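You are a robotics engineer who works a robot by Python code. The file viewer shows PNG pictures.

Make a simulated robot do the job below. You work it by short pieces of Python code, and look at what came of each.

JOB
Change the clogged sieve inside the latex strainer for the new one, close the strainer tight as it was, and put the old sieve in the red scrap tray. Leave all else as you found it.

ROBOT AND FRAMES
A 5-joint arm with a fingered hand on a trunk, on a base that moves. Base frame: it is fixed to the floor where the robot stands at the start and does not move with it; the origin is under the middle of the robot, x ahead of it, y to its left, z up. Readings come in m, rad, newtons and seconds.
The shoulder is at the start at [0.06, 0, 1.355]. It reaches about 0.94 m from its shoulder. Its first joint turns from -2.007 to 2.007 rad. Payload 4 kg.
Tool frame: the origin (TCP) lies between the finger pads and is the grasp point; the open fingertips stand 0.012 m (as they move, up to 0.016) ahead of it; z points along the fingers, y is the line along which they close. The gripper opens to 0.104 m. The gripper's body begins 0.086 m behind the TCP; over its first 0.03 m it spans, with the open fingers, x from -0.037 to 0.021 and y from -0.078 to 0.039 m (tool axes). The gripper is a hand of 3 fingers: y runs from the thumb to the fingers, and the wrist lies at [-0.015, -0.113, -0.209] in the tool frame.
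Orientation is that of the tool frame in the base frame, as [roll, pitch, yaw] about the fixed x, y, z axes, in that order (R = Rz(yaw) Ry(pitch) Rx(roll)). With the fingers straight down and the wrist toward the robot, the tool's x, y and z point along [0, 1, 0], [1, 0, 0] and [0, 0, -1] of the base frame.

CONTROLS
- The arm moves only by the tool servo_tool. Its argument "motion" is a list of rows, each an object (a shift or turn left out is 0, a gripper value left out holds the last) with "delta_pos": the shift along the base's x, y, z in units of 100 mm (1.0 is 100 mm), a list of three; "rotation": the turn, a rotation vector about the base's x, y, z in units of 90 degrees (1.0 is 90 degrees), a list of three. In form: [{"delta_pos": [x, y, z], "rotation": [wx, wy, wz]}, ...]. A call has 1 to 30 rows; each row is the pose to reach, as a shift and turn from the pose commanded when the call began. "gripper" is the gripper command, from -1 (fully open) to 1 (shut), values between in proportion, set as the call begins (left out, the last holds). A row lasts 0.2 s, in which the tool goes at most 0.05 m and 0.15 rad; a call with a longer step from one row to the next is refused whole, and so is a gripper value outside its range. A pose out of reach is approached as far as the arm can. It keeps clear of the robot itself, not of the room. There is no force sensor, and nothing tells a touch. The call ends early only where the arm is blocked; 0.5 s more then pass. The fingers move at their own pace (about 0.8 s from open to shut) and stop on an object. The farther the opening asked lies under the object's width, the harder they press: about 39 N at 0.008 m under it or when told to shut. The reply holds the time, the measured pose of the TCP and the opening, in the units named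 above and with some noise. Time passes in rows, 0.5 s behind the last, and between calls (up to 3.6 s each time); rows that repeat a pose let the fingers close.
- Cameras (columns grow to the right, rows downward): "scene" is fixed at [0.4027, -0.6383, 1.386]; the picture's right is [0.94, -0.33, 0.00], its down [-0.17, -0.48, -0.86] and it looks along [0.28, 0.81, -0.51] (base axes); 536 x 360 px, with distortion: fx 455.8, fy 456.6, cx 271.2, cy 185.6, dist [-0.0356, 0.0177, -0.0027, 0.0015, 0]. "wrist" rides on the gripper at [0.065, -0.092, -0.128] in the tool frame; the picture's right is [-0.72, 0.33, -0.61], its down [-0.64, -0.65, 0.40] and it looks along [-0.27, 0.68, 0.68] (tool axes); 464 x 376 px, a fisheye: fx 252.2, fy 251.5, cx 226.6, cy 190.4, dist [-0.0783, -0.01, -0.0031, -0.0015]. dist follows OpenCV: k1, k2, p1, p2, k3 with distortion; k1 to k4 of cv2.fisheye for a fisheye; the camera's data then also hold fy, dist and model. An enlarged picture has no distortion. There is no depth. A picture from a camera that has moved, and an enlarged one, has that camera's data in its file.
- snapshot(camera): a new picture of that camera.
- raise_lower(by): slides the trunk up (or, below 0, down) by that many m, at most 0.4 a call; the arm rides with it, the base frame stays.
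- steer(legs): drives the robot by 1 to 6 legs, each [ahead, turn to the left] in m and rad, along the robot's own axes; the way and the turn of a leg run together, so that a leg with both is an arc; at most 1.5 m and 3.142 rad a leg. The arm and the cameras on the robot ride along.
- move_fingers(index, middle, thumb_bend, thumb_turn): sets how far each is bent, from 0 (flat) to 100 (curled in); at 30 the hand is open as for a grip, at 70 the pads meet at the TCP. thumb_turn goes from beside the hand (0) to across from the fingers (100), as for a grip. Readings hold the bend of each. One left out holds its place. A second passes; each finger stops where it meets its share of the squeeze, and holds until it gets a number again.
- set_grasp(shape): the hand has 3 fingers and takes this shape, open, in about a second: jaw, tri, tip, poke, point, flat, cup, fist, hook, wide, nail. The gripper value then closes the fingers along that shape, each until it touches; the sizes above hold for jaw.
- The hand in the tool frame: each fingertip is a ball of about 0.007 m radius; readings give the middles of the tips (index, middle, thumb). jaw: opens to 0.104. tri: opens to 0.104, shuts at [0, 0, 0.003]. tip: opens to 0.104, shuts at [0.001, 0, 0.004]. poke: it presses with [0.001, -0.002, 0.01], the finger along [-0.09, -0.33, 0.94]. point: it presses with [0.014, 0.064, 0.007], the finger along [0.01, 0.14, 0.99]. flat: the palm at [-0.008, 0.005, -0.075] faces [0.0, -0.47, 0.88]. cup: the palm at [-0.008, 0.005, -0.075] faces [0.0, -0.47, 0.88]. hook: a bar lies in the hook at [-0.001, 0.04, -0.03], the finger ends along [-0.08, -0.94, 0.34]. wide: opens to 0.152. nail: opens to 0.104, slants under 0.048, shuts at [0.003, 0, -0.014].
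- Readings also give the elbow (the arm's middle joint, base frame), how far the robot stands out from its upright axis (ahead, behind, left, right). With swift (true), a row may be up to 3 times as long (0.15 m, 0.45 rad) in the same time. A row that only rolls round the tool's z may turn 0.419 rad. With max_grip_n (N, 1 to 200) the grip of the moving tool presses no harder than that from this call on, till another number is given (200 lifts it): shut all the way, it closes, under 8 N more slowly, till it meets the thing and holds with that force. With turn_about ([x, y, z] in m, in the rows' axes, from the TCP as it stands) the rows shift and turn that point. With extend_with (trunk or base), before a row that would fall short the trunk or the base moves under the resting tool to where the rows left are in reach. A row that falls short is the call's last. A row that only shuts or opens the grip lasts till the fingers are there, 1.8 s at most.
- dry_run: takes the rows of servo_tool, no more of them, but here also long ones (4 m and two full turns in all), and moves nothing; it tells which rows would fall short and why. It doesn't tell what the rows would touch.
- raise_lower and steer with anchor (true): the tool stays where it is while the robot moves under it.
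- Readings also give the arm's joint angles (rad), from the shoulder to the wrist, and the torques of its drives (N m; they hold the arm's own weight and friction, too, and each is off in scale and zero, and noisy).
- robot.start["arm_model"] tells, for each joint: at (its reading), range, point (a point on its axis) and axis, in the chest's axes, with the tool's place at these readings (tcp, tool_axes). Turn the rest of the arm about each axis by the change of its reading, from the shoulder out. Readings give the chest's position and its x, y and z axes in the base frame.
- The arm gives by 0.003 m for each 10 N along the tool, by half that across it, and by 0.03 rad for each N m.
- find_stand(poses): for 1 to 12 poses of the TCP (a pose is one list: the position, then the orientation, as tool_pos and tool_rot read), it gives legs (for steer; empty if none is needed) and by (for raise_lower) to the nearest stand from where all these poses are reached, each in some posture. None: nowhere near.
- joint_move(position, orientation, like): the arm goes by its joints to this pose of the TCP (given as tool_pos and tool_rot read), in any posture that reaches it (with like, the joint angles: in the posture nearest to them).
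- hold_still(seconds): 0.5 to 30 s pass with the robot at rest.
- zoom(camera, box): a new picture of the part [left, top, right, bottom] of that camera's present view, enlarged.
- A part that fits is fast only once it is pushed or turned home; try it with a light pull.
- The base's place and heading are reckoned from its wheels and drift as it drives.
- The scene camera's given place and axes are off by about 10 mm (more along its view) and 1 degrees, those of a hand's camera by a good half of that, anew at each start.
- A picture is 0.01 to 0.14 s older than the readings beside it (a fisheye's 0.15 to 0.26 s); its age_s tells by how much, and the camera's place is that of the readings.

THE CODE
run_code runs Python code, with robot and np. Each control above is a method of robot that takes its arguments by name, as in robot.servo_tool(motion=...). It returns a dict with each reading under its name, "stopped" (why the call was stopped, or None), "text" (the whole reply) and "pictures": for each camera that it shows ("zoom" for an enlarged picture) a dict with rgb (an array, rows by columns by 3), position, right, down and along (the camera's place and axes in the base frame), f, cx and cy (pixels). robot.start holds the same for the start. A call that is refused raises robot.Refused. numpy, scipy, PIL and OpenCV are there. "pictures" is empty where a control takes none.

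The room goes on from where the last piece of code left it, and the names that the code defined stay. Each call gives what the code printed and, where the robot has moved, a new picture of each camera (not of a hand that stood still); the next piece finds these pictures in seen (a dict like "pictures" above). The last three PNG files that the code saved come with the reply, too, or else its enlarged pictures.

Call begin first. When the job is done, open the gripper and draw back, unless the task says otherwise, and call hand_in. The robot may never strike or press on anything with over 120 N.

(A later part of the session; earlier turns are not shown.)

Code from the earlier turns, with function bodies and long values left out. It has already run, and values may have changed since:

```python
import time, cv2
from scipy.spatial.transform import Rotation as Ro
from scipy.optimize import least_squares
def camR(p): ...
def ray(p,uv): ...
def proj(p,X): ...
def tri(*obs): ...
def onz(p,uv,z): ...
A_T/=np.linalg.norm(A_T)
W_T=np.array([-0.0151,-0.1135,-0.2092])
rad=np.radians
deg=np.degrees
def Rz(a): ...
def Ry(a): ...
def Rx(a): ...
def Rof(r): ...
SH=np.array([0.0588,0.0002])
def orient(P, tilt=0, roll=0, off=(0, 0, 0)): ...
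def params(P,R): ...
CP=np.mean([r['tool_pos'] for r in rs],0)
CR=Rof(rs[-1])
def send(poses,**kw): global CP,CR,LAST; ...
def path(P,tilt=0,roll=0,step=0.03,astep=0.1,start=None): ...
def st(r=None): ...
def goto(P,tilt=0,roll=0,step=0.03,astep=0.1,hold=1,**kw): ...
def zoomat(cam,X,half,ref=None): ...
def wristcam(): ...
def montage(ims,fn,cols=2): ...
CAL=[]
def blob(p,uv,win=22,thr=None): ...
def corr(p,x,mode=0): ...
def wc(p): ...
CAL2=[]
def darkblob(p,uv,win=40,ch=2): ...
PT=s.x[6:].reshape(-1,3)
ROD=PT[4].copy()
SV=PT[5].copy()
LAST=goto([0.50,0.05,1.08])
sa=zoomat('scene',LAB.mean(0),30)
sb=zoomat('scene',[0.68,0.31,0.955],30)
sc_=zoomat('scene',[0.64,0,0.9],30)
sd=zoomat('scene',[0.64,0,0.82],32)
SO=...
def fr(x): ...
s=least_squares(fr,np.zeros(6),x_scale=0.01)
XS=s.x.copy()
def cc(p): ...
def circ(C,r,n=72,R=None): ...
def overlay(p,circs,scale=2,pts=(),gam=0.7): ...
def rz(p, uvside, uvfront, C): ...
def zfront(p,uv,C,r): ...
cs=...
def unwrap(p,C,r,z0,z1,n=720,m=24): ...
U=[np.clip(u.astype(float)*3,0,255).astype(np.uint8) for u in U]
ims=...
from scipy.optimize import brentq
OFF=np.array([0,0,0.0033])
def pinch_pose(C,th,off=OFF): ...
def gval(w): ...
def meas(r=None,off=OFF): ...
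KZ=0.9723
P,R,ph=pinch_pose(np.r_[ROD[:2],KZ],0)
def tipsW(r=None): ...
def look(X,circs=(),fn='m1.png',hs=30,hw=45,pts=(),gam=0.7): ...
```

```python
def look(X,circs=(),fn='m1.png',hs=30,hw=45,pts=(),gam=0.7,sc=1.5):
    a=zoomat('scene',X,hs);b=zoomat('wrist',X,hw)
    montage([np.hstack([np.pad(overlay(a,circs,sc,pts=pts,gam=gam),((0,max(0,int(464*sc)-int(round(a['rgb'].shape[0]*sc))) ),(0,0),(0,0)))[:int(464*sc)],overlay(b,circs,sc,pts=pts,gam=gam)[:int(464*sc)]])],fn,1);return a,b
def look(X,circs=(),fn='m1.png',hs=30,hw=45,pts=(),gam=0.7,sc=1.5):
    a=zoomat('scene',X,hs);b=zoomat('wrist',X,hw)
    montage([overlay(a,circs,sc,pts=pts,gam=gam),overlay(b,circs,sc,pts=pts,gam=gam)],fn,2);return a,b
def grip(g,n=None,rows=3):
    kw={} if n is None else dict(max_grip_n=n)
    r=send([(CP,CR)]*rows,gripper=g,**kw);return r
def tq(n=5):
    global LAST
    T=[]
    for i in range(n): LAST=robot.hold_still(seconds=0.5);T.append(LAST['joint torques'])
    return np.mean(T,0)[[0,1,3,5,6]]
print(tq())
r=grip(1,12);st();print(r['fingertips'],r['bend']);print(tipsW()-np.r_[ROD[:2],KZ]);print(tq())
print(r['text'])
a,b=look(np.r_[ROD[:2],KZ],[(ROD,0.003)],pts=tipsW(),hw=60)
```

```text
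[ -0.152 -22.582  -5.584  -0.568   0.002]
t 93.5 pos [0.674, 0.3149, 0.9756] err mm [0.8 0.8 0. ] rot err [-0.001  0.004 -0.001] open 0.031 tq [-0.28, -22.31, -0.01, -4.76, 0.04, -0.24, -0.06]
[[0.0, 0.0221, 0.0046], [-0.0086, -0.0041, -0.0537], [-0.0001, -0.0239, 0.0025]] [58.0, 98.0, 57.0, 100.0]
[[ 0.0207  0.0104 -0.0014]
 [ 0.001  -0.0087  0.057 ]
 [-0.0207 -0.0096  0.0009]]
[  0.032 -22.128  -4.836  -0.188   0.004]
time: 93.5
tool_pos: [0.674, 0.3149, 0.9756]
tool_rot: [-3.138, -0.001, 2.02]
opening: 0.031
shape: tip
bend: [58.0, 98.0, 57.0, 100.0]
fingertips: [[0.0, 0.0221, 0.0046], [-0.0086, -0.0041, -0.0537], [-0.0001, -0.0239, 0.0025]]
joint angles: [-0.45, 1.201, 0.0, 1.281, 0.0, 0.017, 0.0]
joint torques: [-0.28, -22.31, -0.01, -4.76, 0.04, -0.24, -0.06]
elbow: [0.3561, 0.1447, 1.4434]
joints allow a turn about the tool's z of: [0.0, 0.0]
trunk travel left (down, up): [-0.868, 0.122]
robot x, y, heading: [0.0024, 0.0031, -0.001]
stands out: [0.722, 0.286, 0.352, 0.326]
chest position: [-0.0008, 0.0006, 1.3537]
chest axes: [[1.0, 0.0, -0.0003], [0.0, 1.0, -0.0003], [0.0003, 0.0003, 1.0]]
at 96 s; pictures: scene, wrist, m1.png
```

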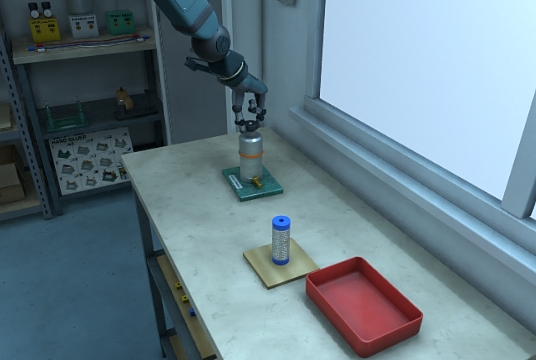

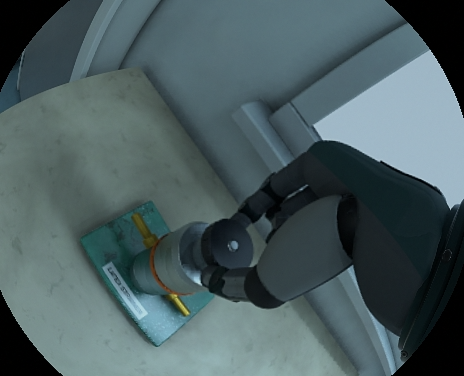

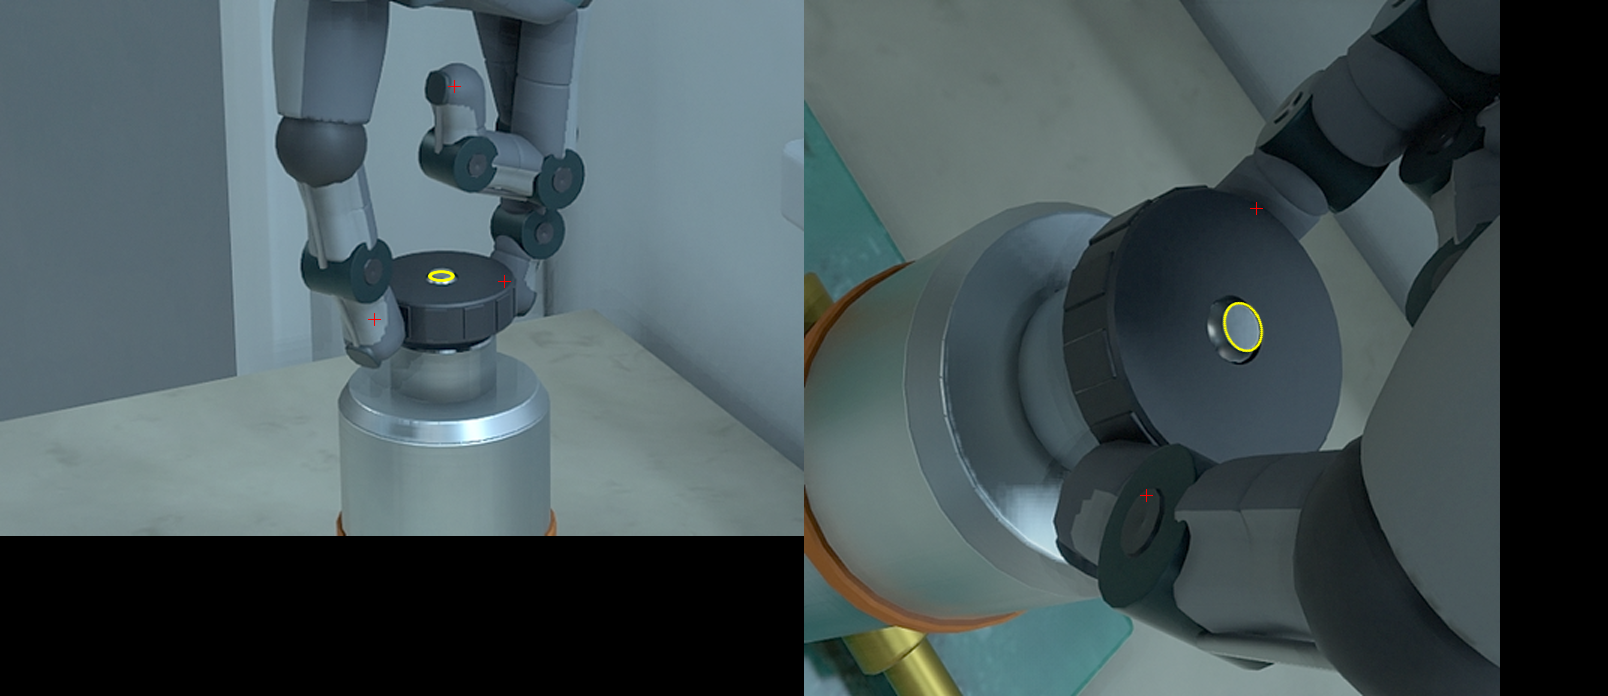

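```python
ims=[]
for dz in (0.002,0.004,0.006,0.008,0.0):
    grip(gval(0.056))
    P,R,ph=pinch_pose(np.r_[ROD[:2],KZ+dz],0); send([(P,R)]*2)
    r=grip(1,8); print(dz,'open',r['opening'],'z',meas()[2].round(4),r['fingertips'][0],r['fingertips'][2],r['bend'],r['joint torques'])
    z=zoomat('scene',np.r_[ROD[:2],KZ],20); ims.append(overlay(z,[],1,pts=tipsW()))
grip(gval(0.056))
montage(ims,'m1.png',3)
```

```text
0.002 open 0.0311 z 0.9749 [-0.0004, 0.0217, 0.0038] [0.0005, -0.0255, 0.0034] [58.0, 99.0, 57.0, 100.0] [0.11, -21.99, -0.22, -5.02, 0.0, -0.16, -0.01]
0.004 open 0.0325 z 0.9747 [0.0006, 0.0215, 0.0045] [-0.0008, -0.0251, 0.0029] [58.0, 98.0, 57.0, 100.0] [0.08, -22.64, -0.23, -4.57, 0.08, -0.3, 0.02]
0.006 open 0.0316 z 0.9793 [0.0001, 0.0218, 0.0032] [0.0002, -0.025, 0.0032] [58.0, 99.0, 57.0, 100.0] [-0.45, -22.51, -0.26, -4.55, 0.04, -0.06, -0.05]
0.008 open 0.031 z 0.981 [-0.0002, 0.0219, 0.0037] [-0.0007, -0.0249, 0.0029] [58.0, 99.0, 57.0, 100.0] [-0.09, -21.88, -0.42, -4.3, 0.04, -0.04, -0.03]
0.0 open 0.033 z 0.9727 [0.0002, 0.0216, 0.004] [0.0004, -0.0236, 0.0026] [58.0, 98.0, 57.0, 100.0] [-0.13, -22.53, -0.08, -4.82, -0.05, -0.3, -0.05]
at 120 s; pictures: scene, wrist, m1.png
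```

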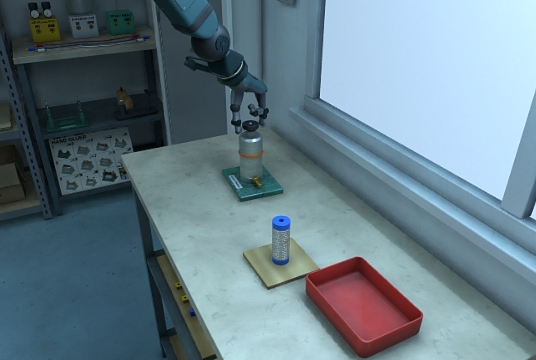

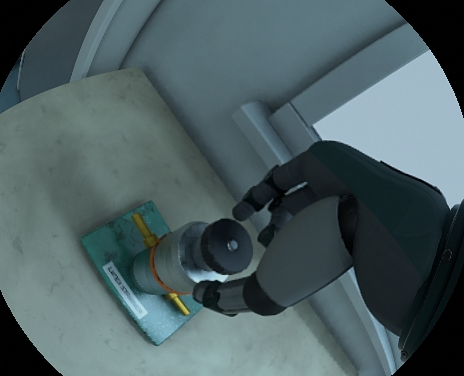

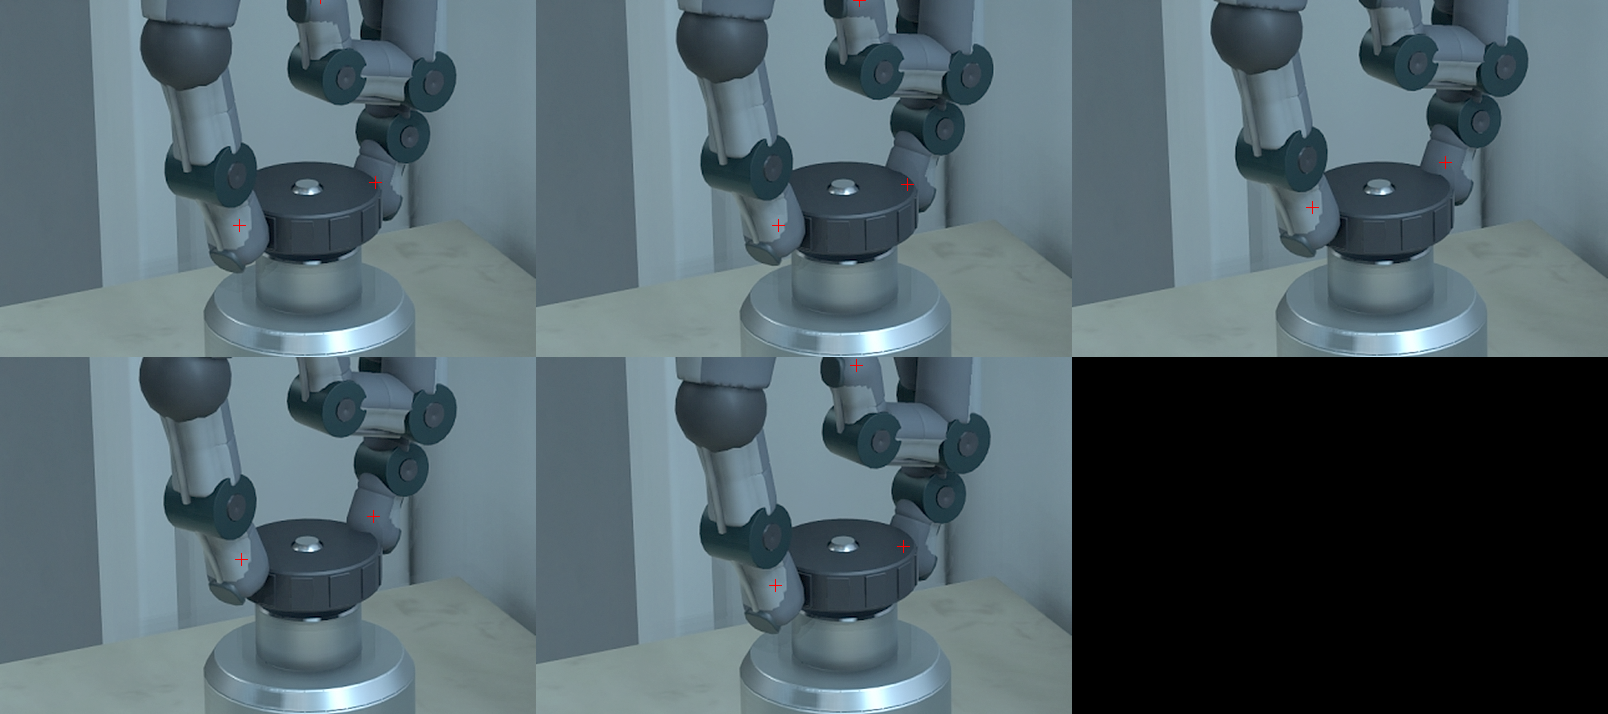

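```python
OFF=np.array([0,0,0.007])
def pp(z,th,xy=None): 
    P,R,_=pinch_pose(np.r_[ROD[:2] if xy is None else xy,z],rad(th),OFF);return P,R
def swing(z0,z1,t0,t1,dth=5):
    n=int(max(1,np.ceil(abs(t1-t0)/dth)));return [pp(z0+(z1-z0)*k/n,t0+(t1-t0)*k/n) for k in range(1,n+1)]
def szoom(n=3,box=(232,113,268,137)):
    ps=[robot.zoom(camera='scene',box=list(box))['pictures']['zoom'] for i in range(n)]
    p=dict(ps[0]);p['rgb']=np.mean([q['rgb'] for q in ps],0).round().astype(np.uint8);p['cam']='scene';return p
def strip(p,dz=0,a0=180,a1=330):
    u=unwrap(p,ROD,0.0195,0.964+dz,0.980+dz,n=2160,m=80)[:,a0*6:a1*6]
    u=np.clip(u.astype(float)*3,0,255).astype(np.uint8);u[:6,::60]=(255,0,0);u[:12,::180]=(255,255,0);return u
K0=szoom(5); PL0=zoomat('scene',[0.68,0.31,0.86],40)
send(swing(KZ,KZ,0,-15)+[pp(KZ,-15)]);st()
print('free',tq(3))
r=grip(1,200,rows=5);st();print(r['fingertips']);print('gripped',tq(3))
SS=[strip(K0),strip(szoom())]
for th in (-12,-9,-6,-3,0,5,10,15):
    r=send([pp(KZ,th)]*2)
    er=Ro.from_matrix(Rof(r)@CR.T).as_rotvec()
    print(th,'err',er.round(3),'open',r['opening'],r['fingertips'][0],r['fingertips'][2],tq(2))
    SS.append(strip(szoom()))
montage(SS,'m2.png',1)
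a,b=look(np.r_[ROD[:2],KZ],[(ROD,0.003)],hw=60)
```

```text
t 120.7 pos [0.6743, 0.3128, 0.9806] err mm [0.8 0.  1.4] rot err [ 0.002  0.004 -0.004] open 0.0558 tq [0.15, -21.63, -0.21, -6.06, 0.02, -0.55, -0.02]
free [ -0.16   -22.1233  -5.27    -0.6033  -0.0467]
t 124.5 pos [0.6734, 0.3118, 0.9792] err mm [-0.1 -1.   0. ] rot err [ 0.     0.001 -0.001] open 0.0245 tq [-1.82, -23.34, 0.0, -5.87, 0.03, -1.0, 0.07]
[[-0.0001, 0.0219, 0.0043], [-0.0078, -0.0038, -0.0572], [-0.0009, -0.0228, 0.0023]]
gripped [ -1.7467 -23.3033  -6.2233  -1.01     0.1067]
-12 err [ 0.004 -0.002 -0.004] open 0.0245 [-0.0014, 0.0224, 0.0043] [0.0008, -0.0231, 0.0014] [ -1.825 -24.155  -7.075  -1.255   0.055]
-9 err [ 0.003  0.001 -0.006] open 0.0246 [-0.0014, 0.0224, 0.0043] [0.0017, -0.0219, 0.0017] [ -2.485 -23.79   -6.535  -1.045   0.05 ]
-6 err [ 0.007 -0.001 -0.008] open 0.0248 [-0.0014, 0.0224, 0.0043] [0.0017, -0.0215, 0.0018] [ -2.15  -24.135  -6.805  -1.115   0.07 ]
-3 err [ 0.003  0.002 -0.004] open 0.0249 [-0.0014, 0.0224, 0.0043] [0.0002, -0.0213, 0.0021] [ -2.36  -24.175  -6.88   -1.11    0.075]
0 err [ 0.006  0.001 -0.007] open 0.025 [-0.0014, 0.0224, 0.0043] [-0.0012, -0.0212, 0.0023] [ -2.795 -22.85   -6.125  -0.78    0.02 ]
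5 err [ 0.007  0.003 -0.01 ] open 0.025 [-0.0014, 0.0224, 0.0043] [-0.0023, -0.0217, 0.0023] [ -3.295 -24.025  -6.125  -0.8     0.045]
10 err [ 0.007 -0.001 -0.006] open 0.025 [-0.0014, 0.0224, 0.0043] [-0.0023, -0.0217, 0.0023] [ -3.71  -23.73   -6.26   -0.83    0.075]
15 err [ 0.003  0.003 -0.004] open 0.025 [-0.0014, 0.0224, 0.0043] [-0.0011, -0.0217, 0.0018] [ -4.785 -23.115  -5.795  -0.63    0.19 ]
at 138 s; pictures: scene, wrist, m2.png, m1.png
```

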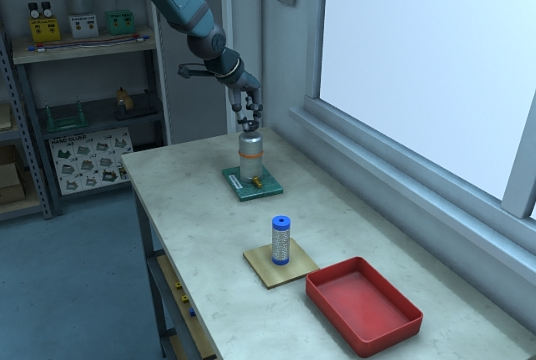

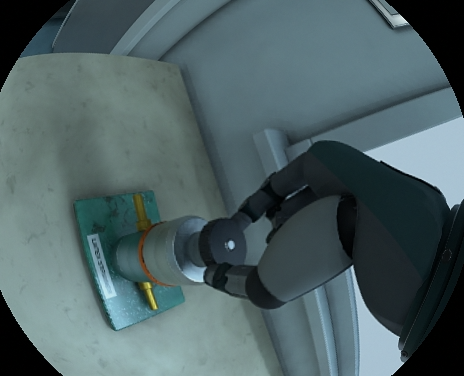

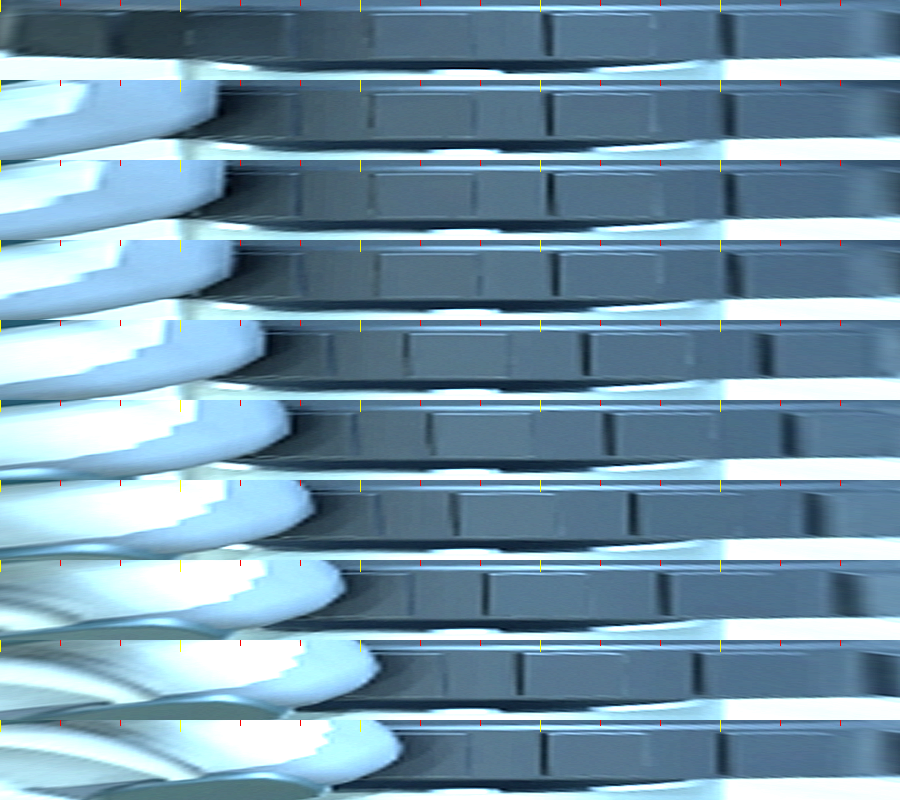

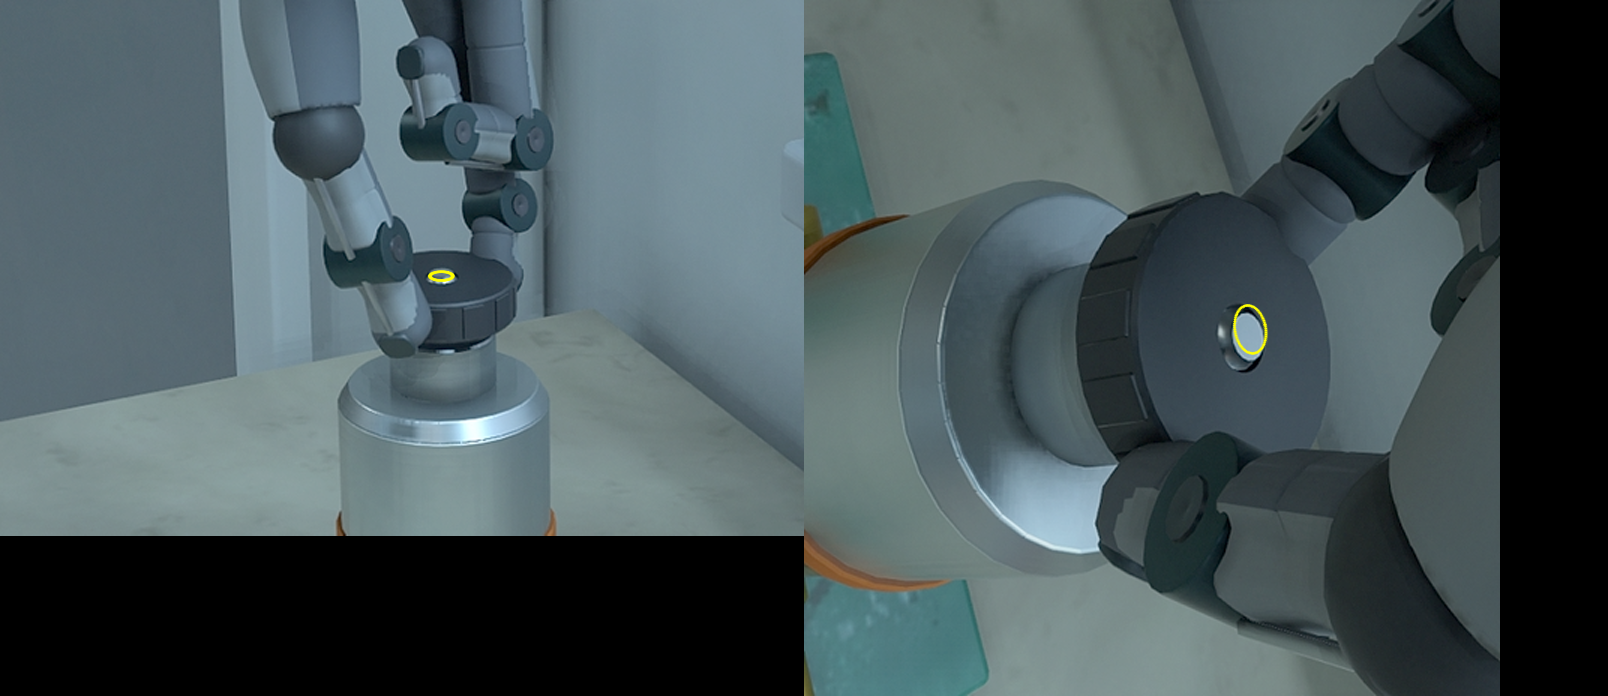

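```python
from scipy.ndimage import gaussian_filter1d as gf, median_filter
OFF=np.array([0.0007,0,0.0055]);KZ=0.9733
def gray(u): return u.astype(float).mean(-1)
def vprof(p,dz=0):
    return gray(unwrap(p,ROD,0.0195,0.9665+dz,0.9785+dz,n=360,m=61))[:,268:300].mean(1)
V0=vprof(K0)
def nutstate(p,guess=0,rng=0.003):
    dzs=guess+np.arange(-rng,rng,0.0002);sc=[np.corrcoef(np.diff(vprof(p,d)),np.diff(V0))[0,1] for d in dzs]
    k=int(np.argmax(sc));dz=dzs[k]
    if 0<k<len(sc)-1: dz+=0.0002*0.5*(sc[k-1]-sc[k+1])/(sc[k-1]-2*sc[k]+sc[k+1])
    h=gray(unwrap(p,ROD,0.0195,0.970+dz,0.9745+dz,n=2160,m=10)).mean(0);h=gf(h,2)-median_filter(h,41)
    i=np.argmin(h[262*6:293*6]);return dz,(262+i/6),max(sc)
print(nutstate(K0),nutstate(szoom()))
TH=15;DZ=0.0;ANG=29.0
def stroke(t0,t1,n=15,pitch=0.0,wopen=0.054,show=True):
    global TH,DZ,ANG
    grip(gval(wopen),rows=1)
    ps=swing(KZ+DZ,KZ+DZ,TH,t0,5);send(ps+[ps[-1]])
    r1=grip(1,n,rows=1)
    ps=swing(KZ+DZ,KZ+DZ+pitch*(t1-t0)/360,t0,t1,4);r=send(ps+[ps[-1]]);TH=t1
    p=szoom();dz,ph,sc=nutstate(p,DZ)
    exp=ANG+(t1-t0);d=((ph-271.3)-exp+15)%30-15;ANG=exp+d;DZ=dz
    print('t',r['time'],'ang %.1f slip %.1f dz %.2f mm (%.2f)'%(ANG,d,dz*1000,sc),'open',r1['opening'],r['opening'],'tq',np.array(r1['joint torques'])[[0,1,5,6]],np.array(r['joint torques'])[[0,1,5,6]])
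    return p
PS=[stroke(-22,22) for i in range(4)]
montage([overlay(p,[],1) for p in PS],'m1.png',2)
```

```text
(np.float64(-5.04454998673176e-06), np.float64(271.3333333333333), np.float64(1.0)) (np.float64(0.00014067012433590598), np.float64(270.6666666666667), np.float64(0.957362524499337))
t 146.3 ang 73.5 slip 0.5 dz 0.26 mm (0.95) open 0.032 0.0313 tq [ -0.62 -21.14  -0.35  -0.05] [ -2.73 -22.38  -0.19   0.16]
t 154.4 ang 115.5 slip -2.0 dz 0.41 mm (0.96) open 0.0316 0.0283 tq [ -0.77 -22.17  -0.27   0.01] [ -1.29 -21.5   -0.03  -0.04]
t 162.5 ang 157.4 slip -2.2 dz 0.56 mm (0.96) open 0.0326 0.0315 tq [ -0.64 -22.04  -0.69   0.03] [ -2.35 -22.1   -0.32   0.05]
t 170.8 ang 200.7 slip -0.7 dz 0.71 mm (0.96) open 0.0315 0.0299 tq [ -0.12 -22.11  -0.3    0.03] [ -1.47 -21.15   0.01  -0.09]
at 171 s; pictures: scene, wrist, m1.png
```

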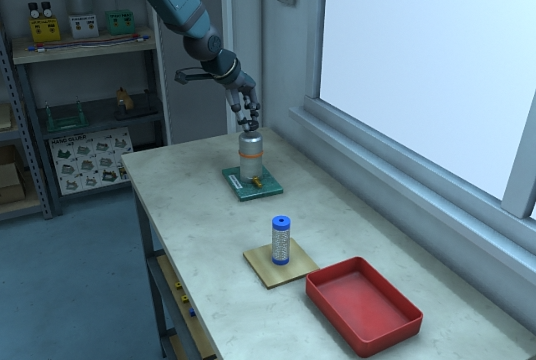

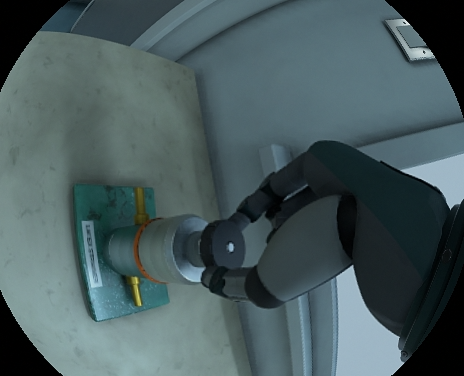

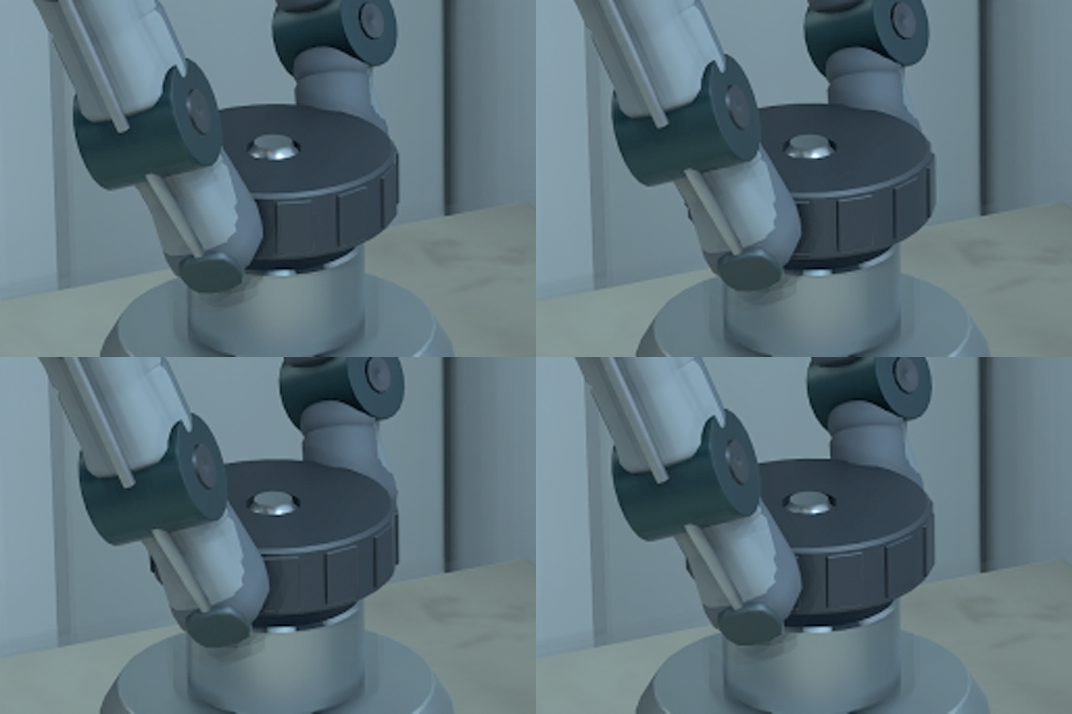

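```python
t0=time.time();PS=[]
for i in range(10):
    PS.append(stroke(-28,28,n=12,pitch=0.008))
    if abs(DZ-(ANG/360*0.00125))>0.0004: print('height deviates');break
print(time.time()-t0)
montage([overlay(p,[],1) for p in PS[-4:]],'m1.png',2)
```

```text
t 179.8 ang 254.0 slip -2.7 dz 0.90 mm (0.97) open 0.0339 0.0322 tq [ -0.76 -22.81  -0.88  -0.01] [ -2.87 -22.3   -0.51   0.12]
t 188.8 ang 303.7 slip -6.3 dz 1.08 mm (0.95) open 0.0299 0.0308 tq [ -1.06 -21.64  -0.27  -0.03] [ -0.96 -22.66   0.05  -0.03]
t 198.3 ang 357.4 slip -2.3 dz 1.26 mm (0.93) open 0.0314 0.0303 tq [ -0.02 -21.79  -0.41  -0.12] [ -0.87 -23.2   -0.38  -0.04]
t 207.7 ang 412.9 slip -0.5 dz 1.46 mm (0.92) open 0.0316 0.032 tq [ -0.62 -22.57  -0.67  -0.08] [ -2.59 -22.59  -0.52   0.09]
t 216.9 ang 469.5 slip 0.7 dz 1.66 mm (0.92) open 0.031 0.0309 tq [ -0.73 -21.97  -0.43  -0.06] [ -1.52 -21.81   0.03   0.14]
t 226.0 ang 523.0 slip -2.5 dz 1.86 mm (0.90) open 0.033 0.0324 tq [ -0.88 -22.4   -0.63  -0.02] [ -3.91 -21.75  -0.29   0.17]
t 235.2 ang 573.0 slip -6.0 dz 2.03 mm (0.90) open 0.0321 0.0309 tq [ -0.1  -20.85  -0.27  -0.02] [ -1.52 -21.76  -0.14   0.04]
t 244.7 ang 626.4 slip -2.7 dz 2.22 mm (0.88) open 0.0311 0.0297 tq [ -0.73 -21.94  -0.26  -0.08] [ -2.12 -22.76  -0.39  -0.03]
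t 253.7 ang 681.4 slip -1.0 dz 2.42 mm (0.88) open 0.0324 0.0312 tq [  0.32 -22.91  -0.61  -0.13] [ -1.84 -21.71  -0.05   0.09]
t 262.8 ang 734.2 slip -3.2 dz 2.62 mm (0.86) open 0.0328 0.0316 tq [  0.04 -23.14  -0.89  -0.05] [ -2.78 -21.63  -0.37   0.07]
128.44940161705017
at 263 s; pictures: scene, wrist, m1.png
```

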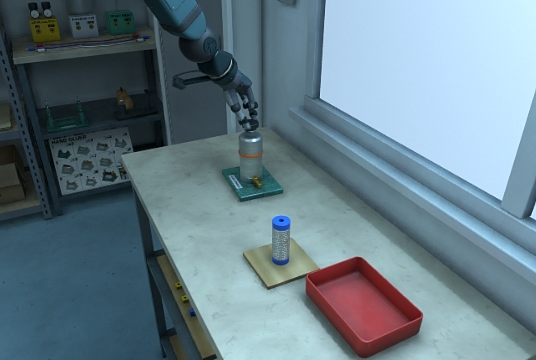

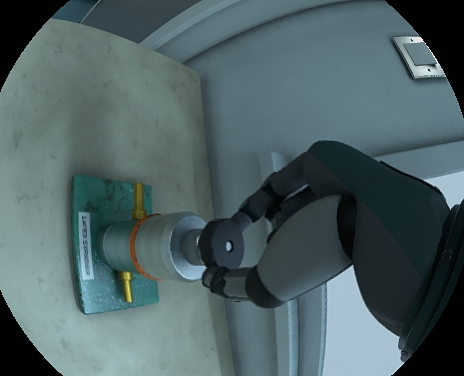

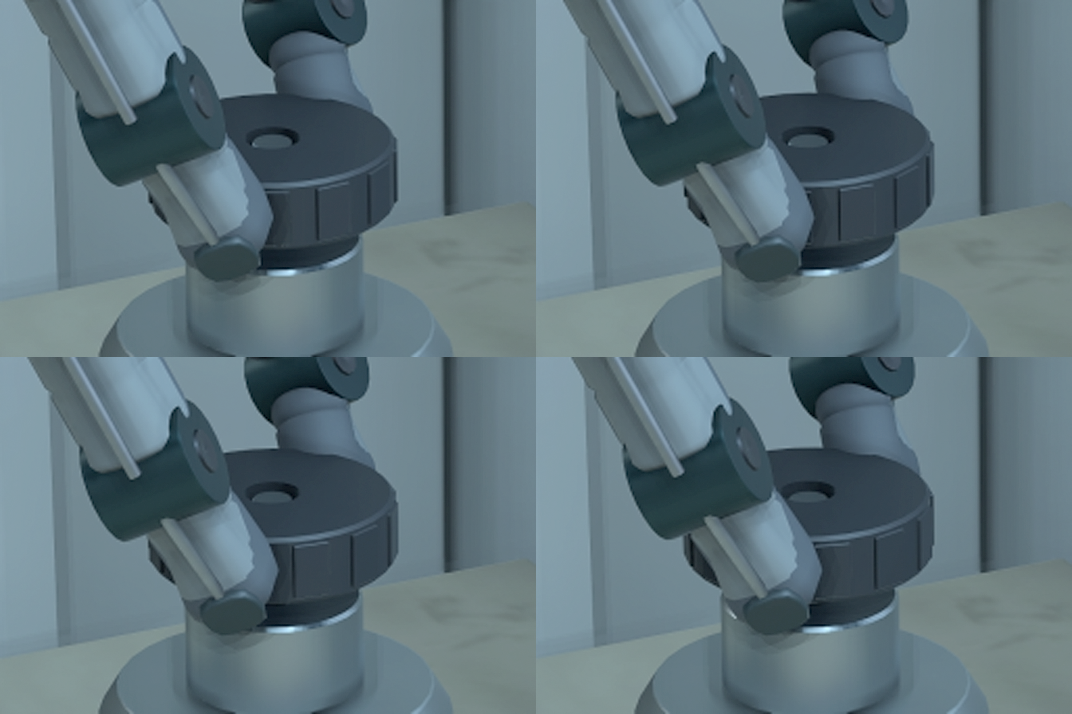

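```python
def run_unscrew(N):
    PS=[]
    for i in range(N):
        d0,a0=DZ,ANG
        PS.append(stroke(-28,28,n=12,pitch=0.008))
        if abs((DZ-d0)-((ANG-a0)/360*0.00125))>0.00025: print('height deviates');break
    montage([overlay(p,[],1) for p in PS[-4:]],'m1.png',2)
run_unscrew(12)
```

```text
t 272.4 ang 782.5 slip -7.7 dz 2.80 mm (0.85) open 0.0318 0.0308 tq [ -0.64 -22.1   -0.39   0.02] [ -1.96 -21.43  -0.2    0.13]
t 281.4 ang 835.4 slip -3.2 dz 2.96 mm (0.83) open 0.0325 0.0287 tq [ -0.7  -20.86  -0.35  -0.06] [ -0.75 -22.23  -0.49  -0.09]
t 290.5 ang 891.0 slip -0.3 dz 3.18 mm (0.83) open 0.0321 0.0325 tq [ -0.19 -21.94  -0.49  -0.04] [ -2.46 -23.1   -0.58   0.02]
t 299.4 ang 944.0 slip -3.0 dz 3.38 mm (0.80) open 0.0326 0.0294 tq [ -1.12 -22.05  -0.72   0.04] [ -4.47 -22.51  -0.25   0.1 ]
t 308.9 ang 994.5 slip -5.5 dz 3.55 mm (0.78) open 0.0325 0.0318 tq [ -0.79 -22.05  -0.54  -0.05] [ -2.8  -22.15  -0.42   0.04]
t 318.2 ang 1047.4 slip -3.2 dz 3.73 mm (0.78) open 0.0299 0.0295 tq [ -0.93 -21.82  -0.47  -0.05] [ -1.55 -22.04  -0.14   0.01]
t 327.1 ang 1103.0 slip -0.3 dz 3.92 mm (0.77) open 0.0317 0.0309 tq [ -0.1  -21.3   -0.34  -0.06] [ -0.75 -23.26  -0.44  -0.04]
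t 336.3 ang 1158.0 slip -1.0 dz 4.13 mm (0.73) open 0.0307 0.0304 tq [ -0.15 -21.35  -0.37  -0.08] [ -1.58 -22.67  -0.33   0.02]
t 345.4 ang 1211.9 slip -2.2 dz 4.33 mm (0.70) open 0.0332 0.0318 tq [ -0.76 -21.86  -0.95  -0.01] [ -2.71 -22.32  -0.43   0.04]
t 354.6 ang 1262.2 slip -5.7 dz 4.49 mm (0.68) open 0.0324 0.0315 tq [ -0.85 -21.33  -0.28   0.02] [ -1.36 -22.97  -0.28  -0.05]
t 363.4 ang 1315.5 slip -2.7 dz 4.67 mm (0.68) open 0.0328 0.0289 tq [ -0.74 -20.9   -0.31  -0.1 ] [ -1.98 -22.67  -0.24   0.09]
t 372.6 ang 1370.7 slip -0.8 dz 4.88 mm (0.65) open 0.0317 0.0309 tq [  0.2  -21.07  -0.65  -0.07] [ -0.98 -22.27  -0.4   -0.03]
at 373 s; pictures: scene, wrist, m1.png
```

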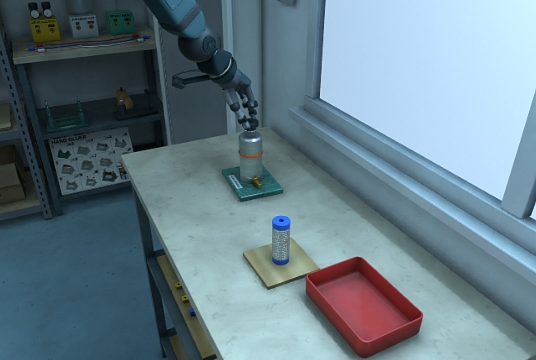

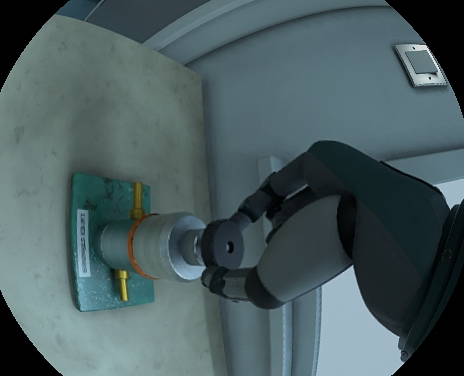

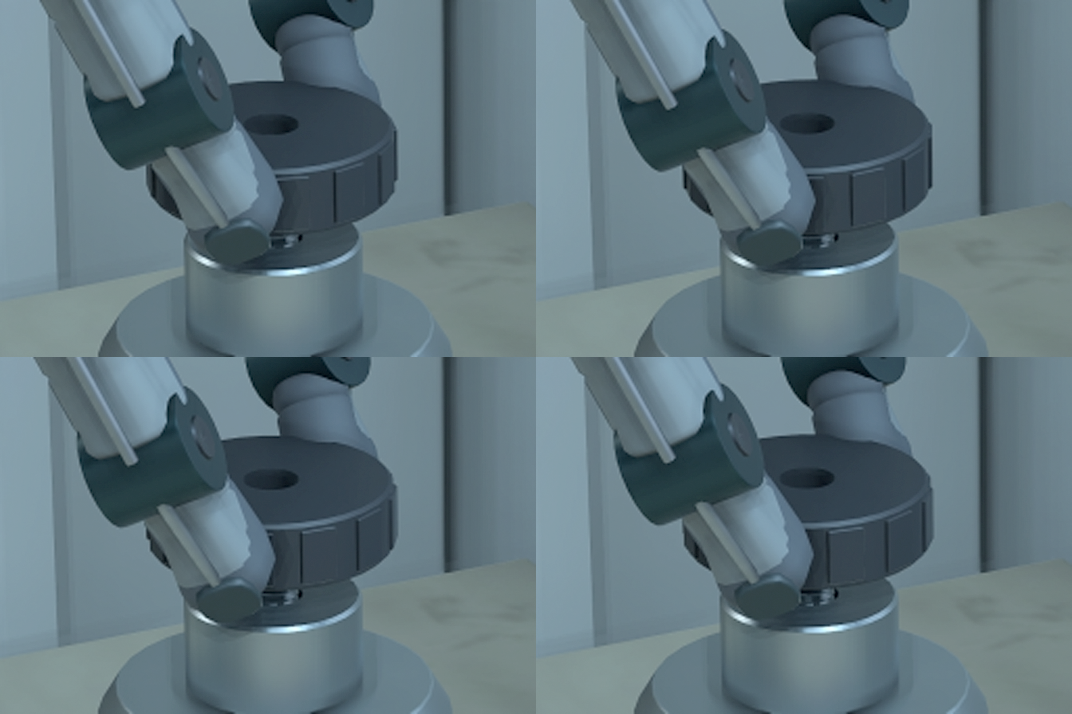

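```python
V00=V0.copy()
K1=szoom(5);V1=vprof(K1,DZ);V0=V1
run_unscrew(12)
```

```text
t 381.8 ang 1423.0 slip -3.7 dz 5.07 mm (0.99) open 0.0305 0.0309 tq [ -1.2  -21.78  -0.54  -0.07] [ -2.15 -22.84  -0.28   0.01]
t 391.2 ang 1464.4 slip -14.7 dz 2.59 mm (0.01) open 0.0316 0.0329 tq [ -0.34 -22.94  -0.95  -0.02] [ -0.51 -22.65  -0.75  -0.02]
height deviates
at 391 s; pictures: scene, wrist, m1.png
```

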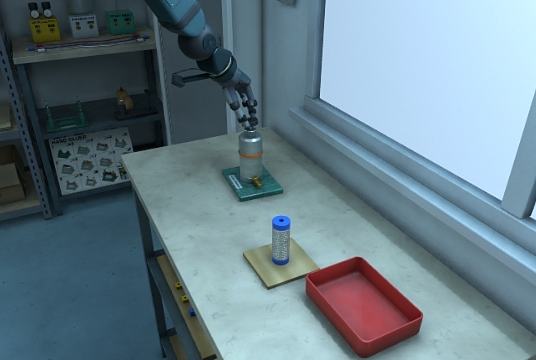

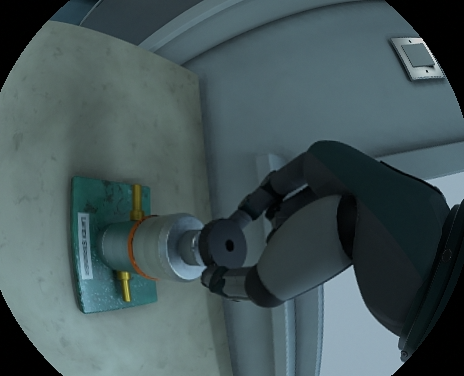

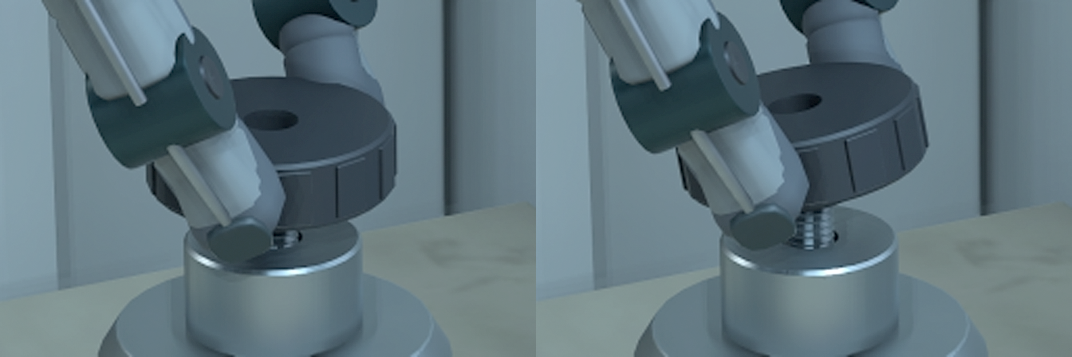

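```python
print(ANG,DZ)
DZ=0.0051
ps=swing(KZ+DZ+0.0012,KZ+DZ+0.0005,28,22,3);send(ps+[ps[-1]]);TH=22
p0=szoom()
grip(gval(0.056),rows=3)
p1=szoom()
ps=swing(KZ+DZ,KZ+DZ,TH,0,5);send(ps+[ps[-1]]);TH=0
p2=szoom();print(nutstate(p1,DZ,0.006),nutstate(p2,DZ,0.006))
montage([overlay(p,[],1) for p in (p0,p1,p2)]+[overlay(zoomat('wrist',ROD,45),[],1)],'m1.png',2)
```

```text
1464.3666666666668 0.0025949678624848883
(np.float64(0.005251318334542707), np.float64(267.1666666666667), np.float64(0.9605061143739799)) (np.float64(0.00524309727627929), np.float64(267.1666666666667), np.float64(0.9332368432584942))
at 396 s; pictures: scene, wrist, m1.png
```

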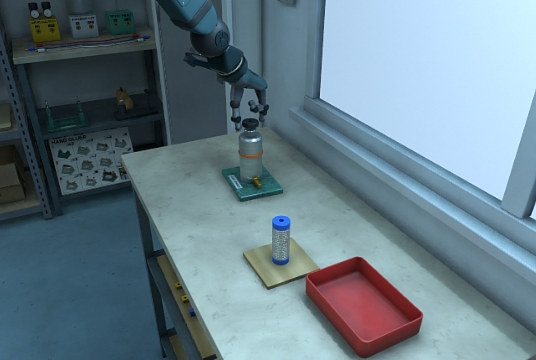

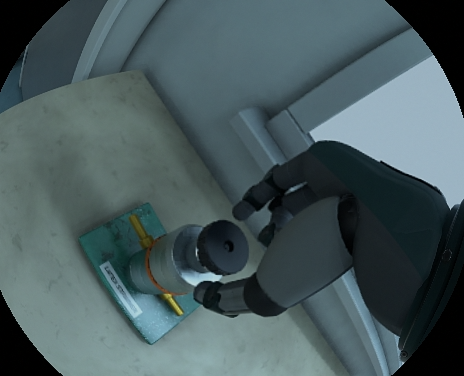

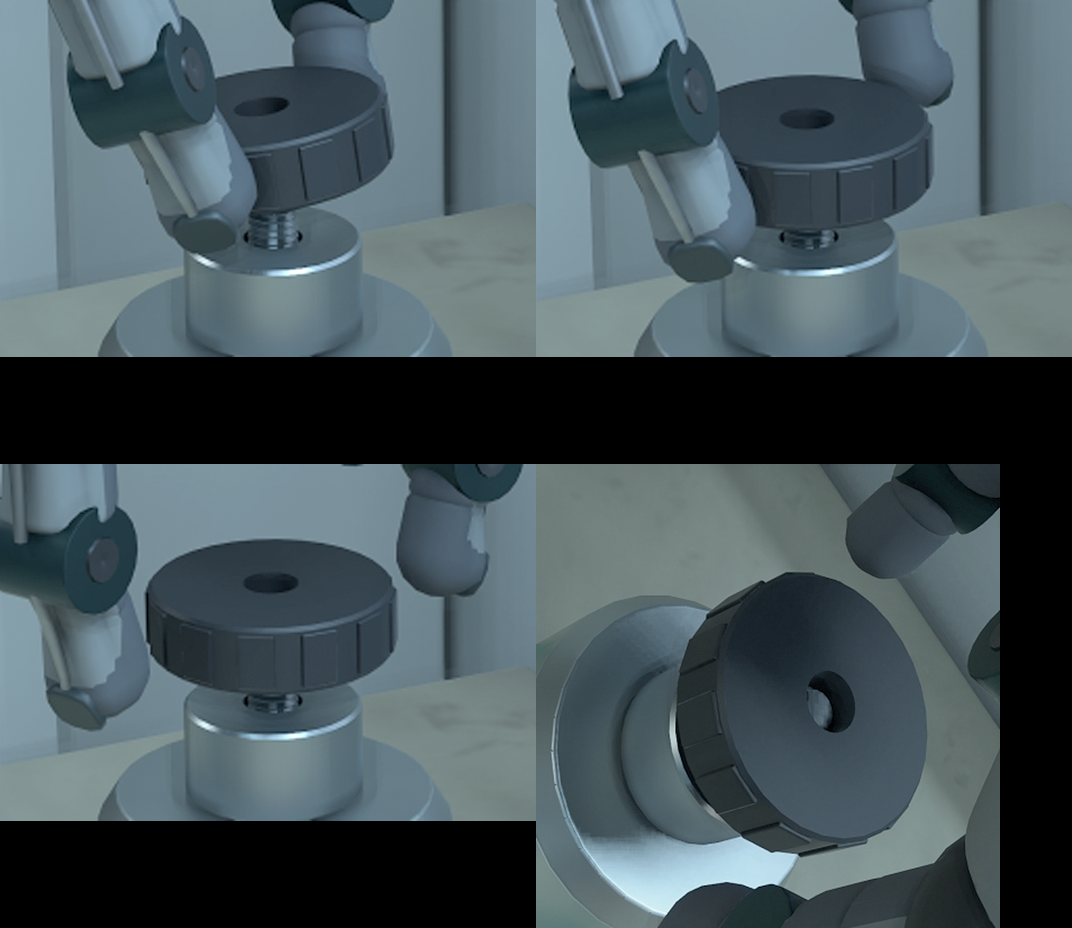

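```python
K2=p2;DZ=0.00525
OFT=np.array([0,0.0008,0.0065])
def at(C,off=OFT,tilt=0,roll=0):
    C=np.array(C,float);R=orient(C,tilt,roll,off);return C-R@off,R
def move(C,off=OFT,step=0.03,hold=1,tilt=0,roll=0,quiet=False,**kw):
    P,R=at(C,off,tilt,roll);ps=path(P,tilt,roll,step);r=send(ps+[ps[-1]]*hold,**kw)
    if not quiet: st(r)
    return r
def xy(A,z): return np.r_[A[:2],z]
NZ=0.9723+DZ
move(xy(ROD,NZ+0.06))
r=robot.set_grasp(shape='tri');LAST=r
grip(gval(0.058),rows=2)
move(xy(ROD,NZ+0.015),step=0.02)
move(xy(ROD,NZ+0.0005),step=0.006,hold=2)
print(tq(2))
r=grip(1,10);st();print(r['fingertips'],tq(2))
p0=szoom();print(nutstate(p0,DZ))
move(xy(ROD,NZ+0.0045),step=0.001);print(tq(2))
p1=szoom();print(nutstate(p1,DZ+0.003,0.005))
montage([overlay(p,[],1) for p in (p0,p1)]+[overlay(zoomat('wrist',ROD,55),[],1)],'m1.png',2)
```

```text
t 396.5 pos [0.672, 0.3133, 1.0437] err mm [-0.5 -0.4 -0.3] rot err [ 0.003 -0.001 -0.   ] open 0.0561 tq [-0.23, -21.8, -0.34, -6.37, 0.06, -0.49, 0.04]
t 400.2 pos [0.6716, 0.3121, 0.9998] err mm [-0.9 -1.6  0.8] rot err [ 0.002  0.    -0.001] open 0.0577 tq [-0.3, -22.11, -0.42, -5.77, 0.01, -0.5, 0.0]
t 401.3 pos [0.6725, 0.3148, 0.9861] err mm [-0.   1.1  1.6] rot err [ 0.002  0.    -0.001] open 0.0577 tq [0.04, -22.31, -0.6, -5.33, 0.04, -0.64, 0.03]
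[ -0.03  -22.555  -5.55   -0.62    0.03 ]
t 404.3 pos [0.6728, 0.3147, 0.9861] err mm [0.3 1.  1.6] rot err [ 0.002  0.    -0.001] open 0.0314 tq [-0.52, -22.37, -0.36, -5.22, 0.04, -0.46, -0.05]
[[0.009, 0.0219, 0.0041], [-0.0091, 0.0219, 0.004], [0.0, -0.0238, 0.0034]] [ -0.125 -22.055  -5.175  -0.43   -0.025]
(np.float64(0.005174294743636153), np.float64(266.3333333333333), np.float64(0.9157426672793464))
t 406.6 pos [0.6727, 0.3139, 0.988] err mm [ 0.2  0.2 -0.5] rot err [ 0.002  0.    -0.001] open 0.0312 tq [-0.38, -22.74, -0.59, -5.85, 0.1, -0.58, 0.01]
[  0.05  -22.72   -5.725  -0.6     0.   ]
(np.float64(0.008692711938009145), np.float64(265.8333333333333), np.float64(0.8623927797834612))
at 408 s; pictures: scene, wrist, m1.png
```

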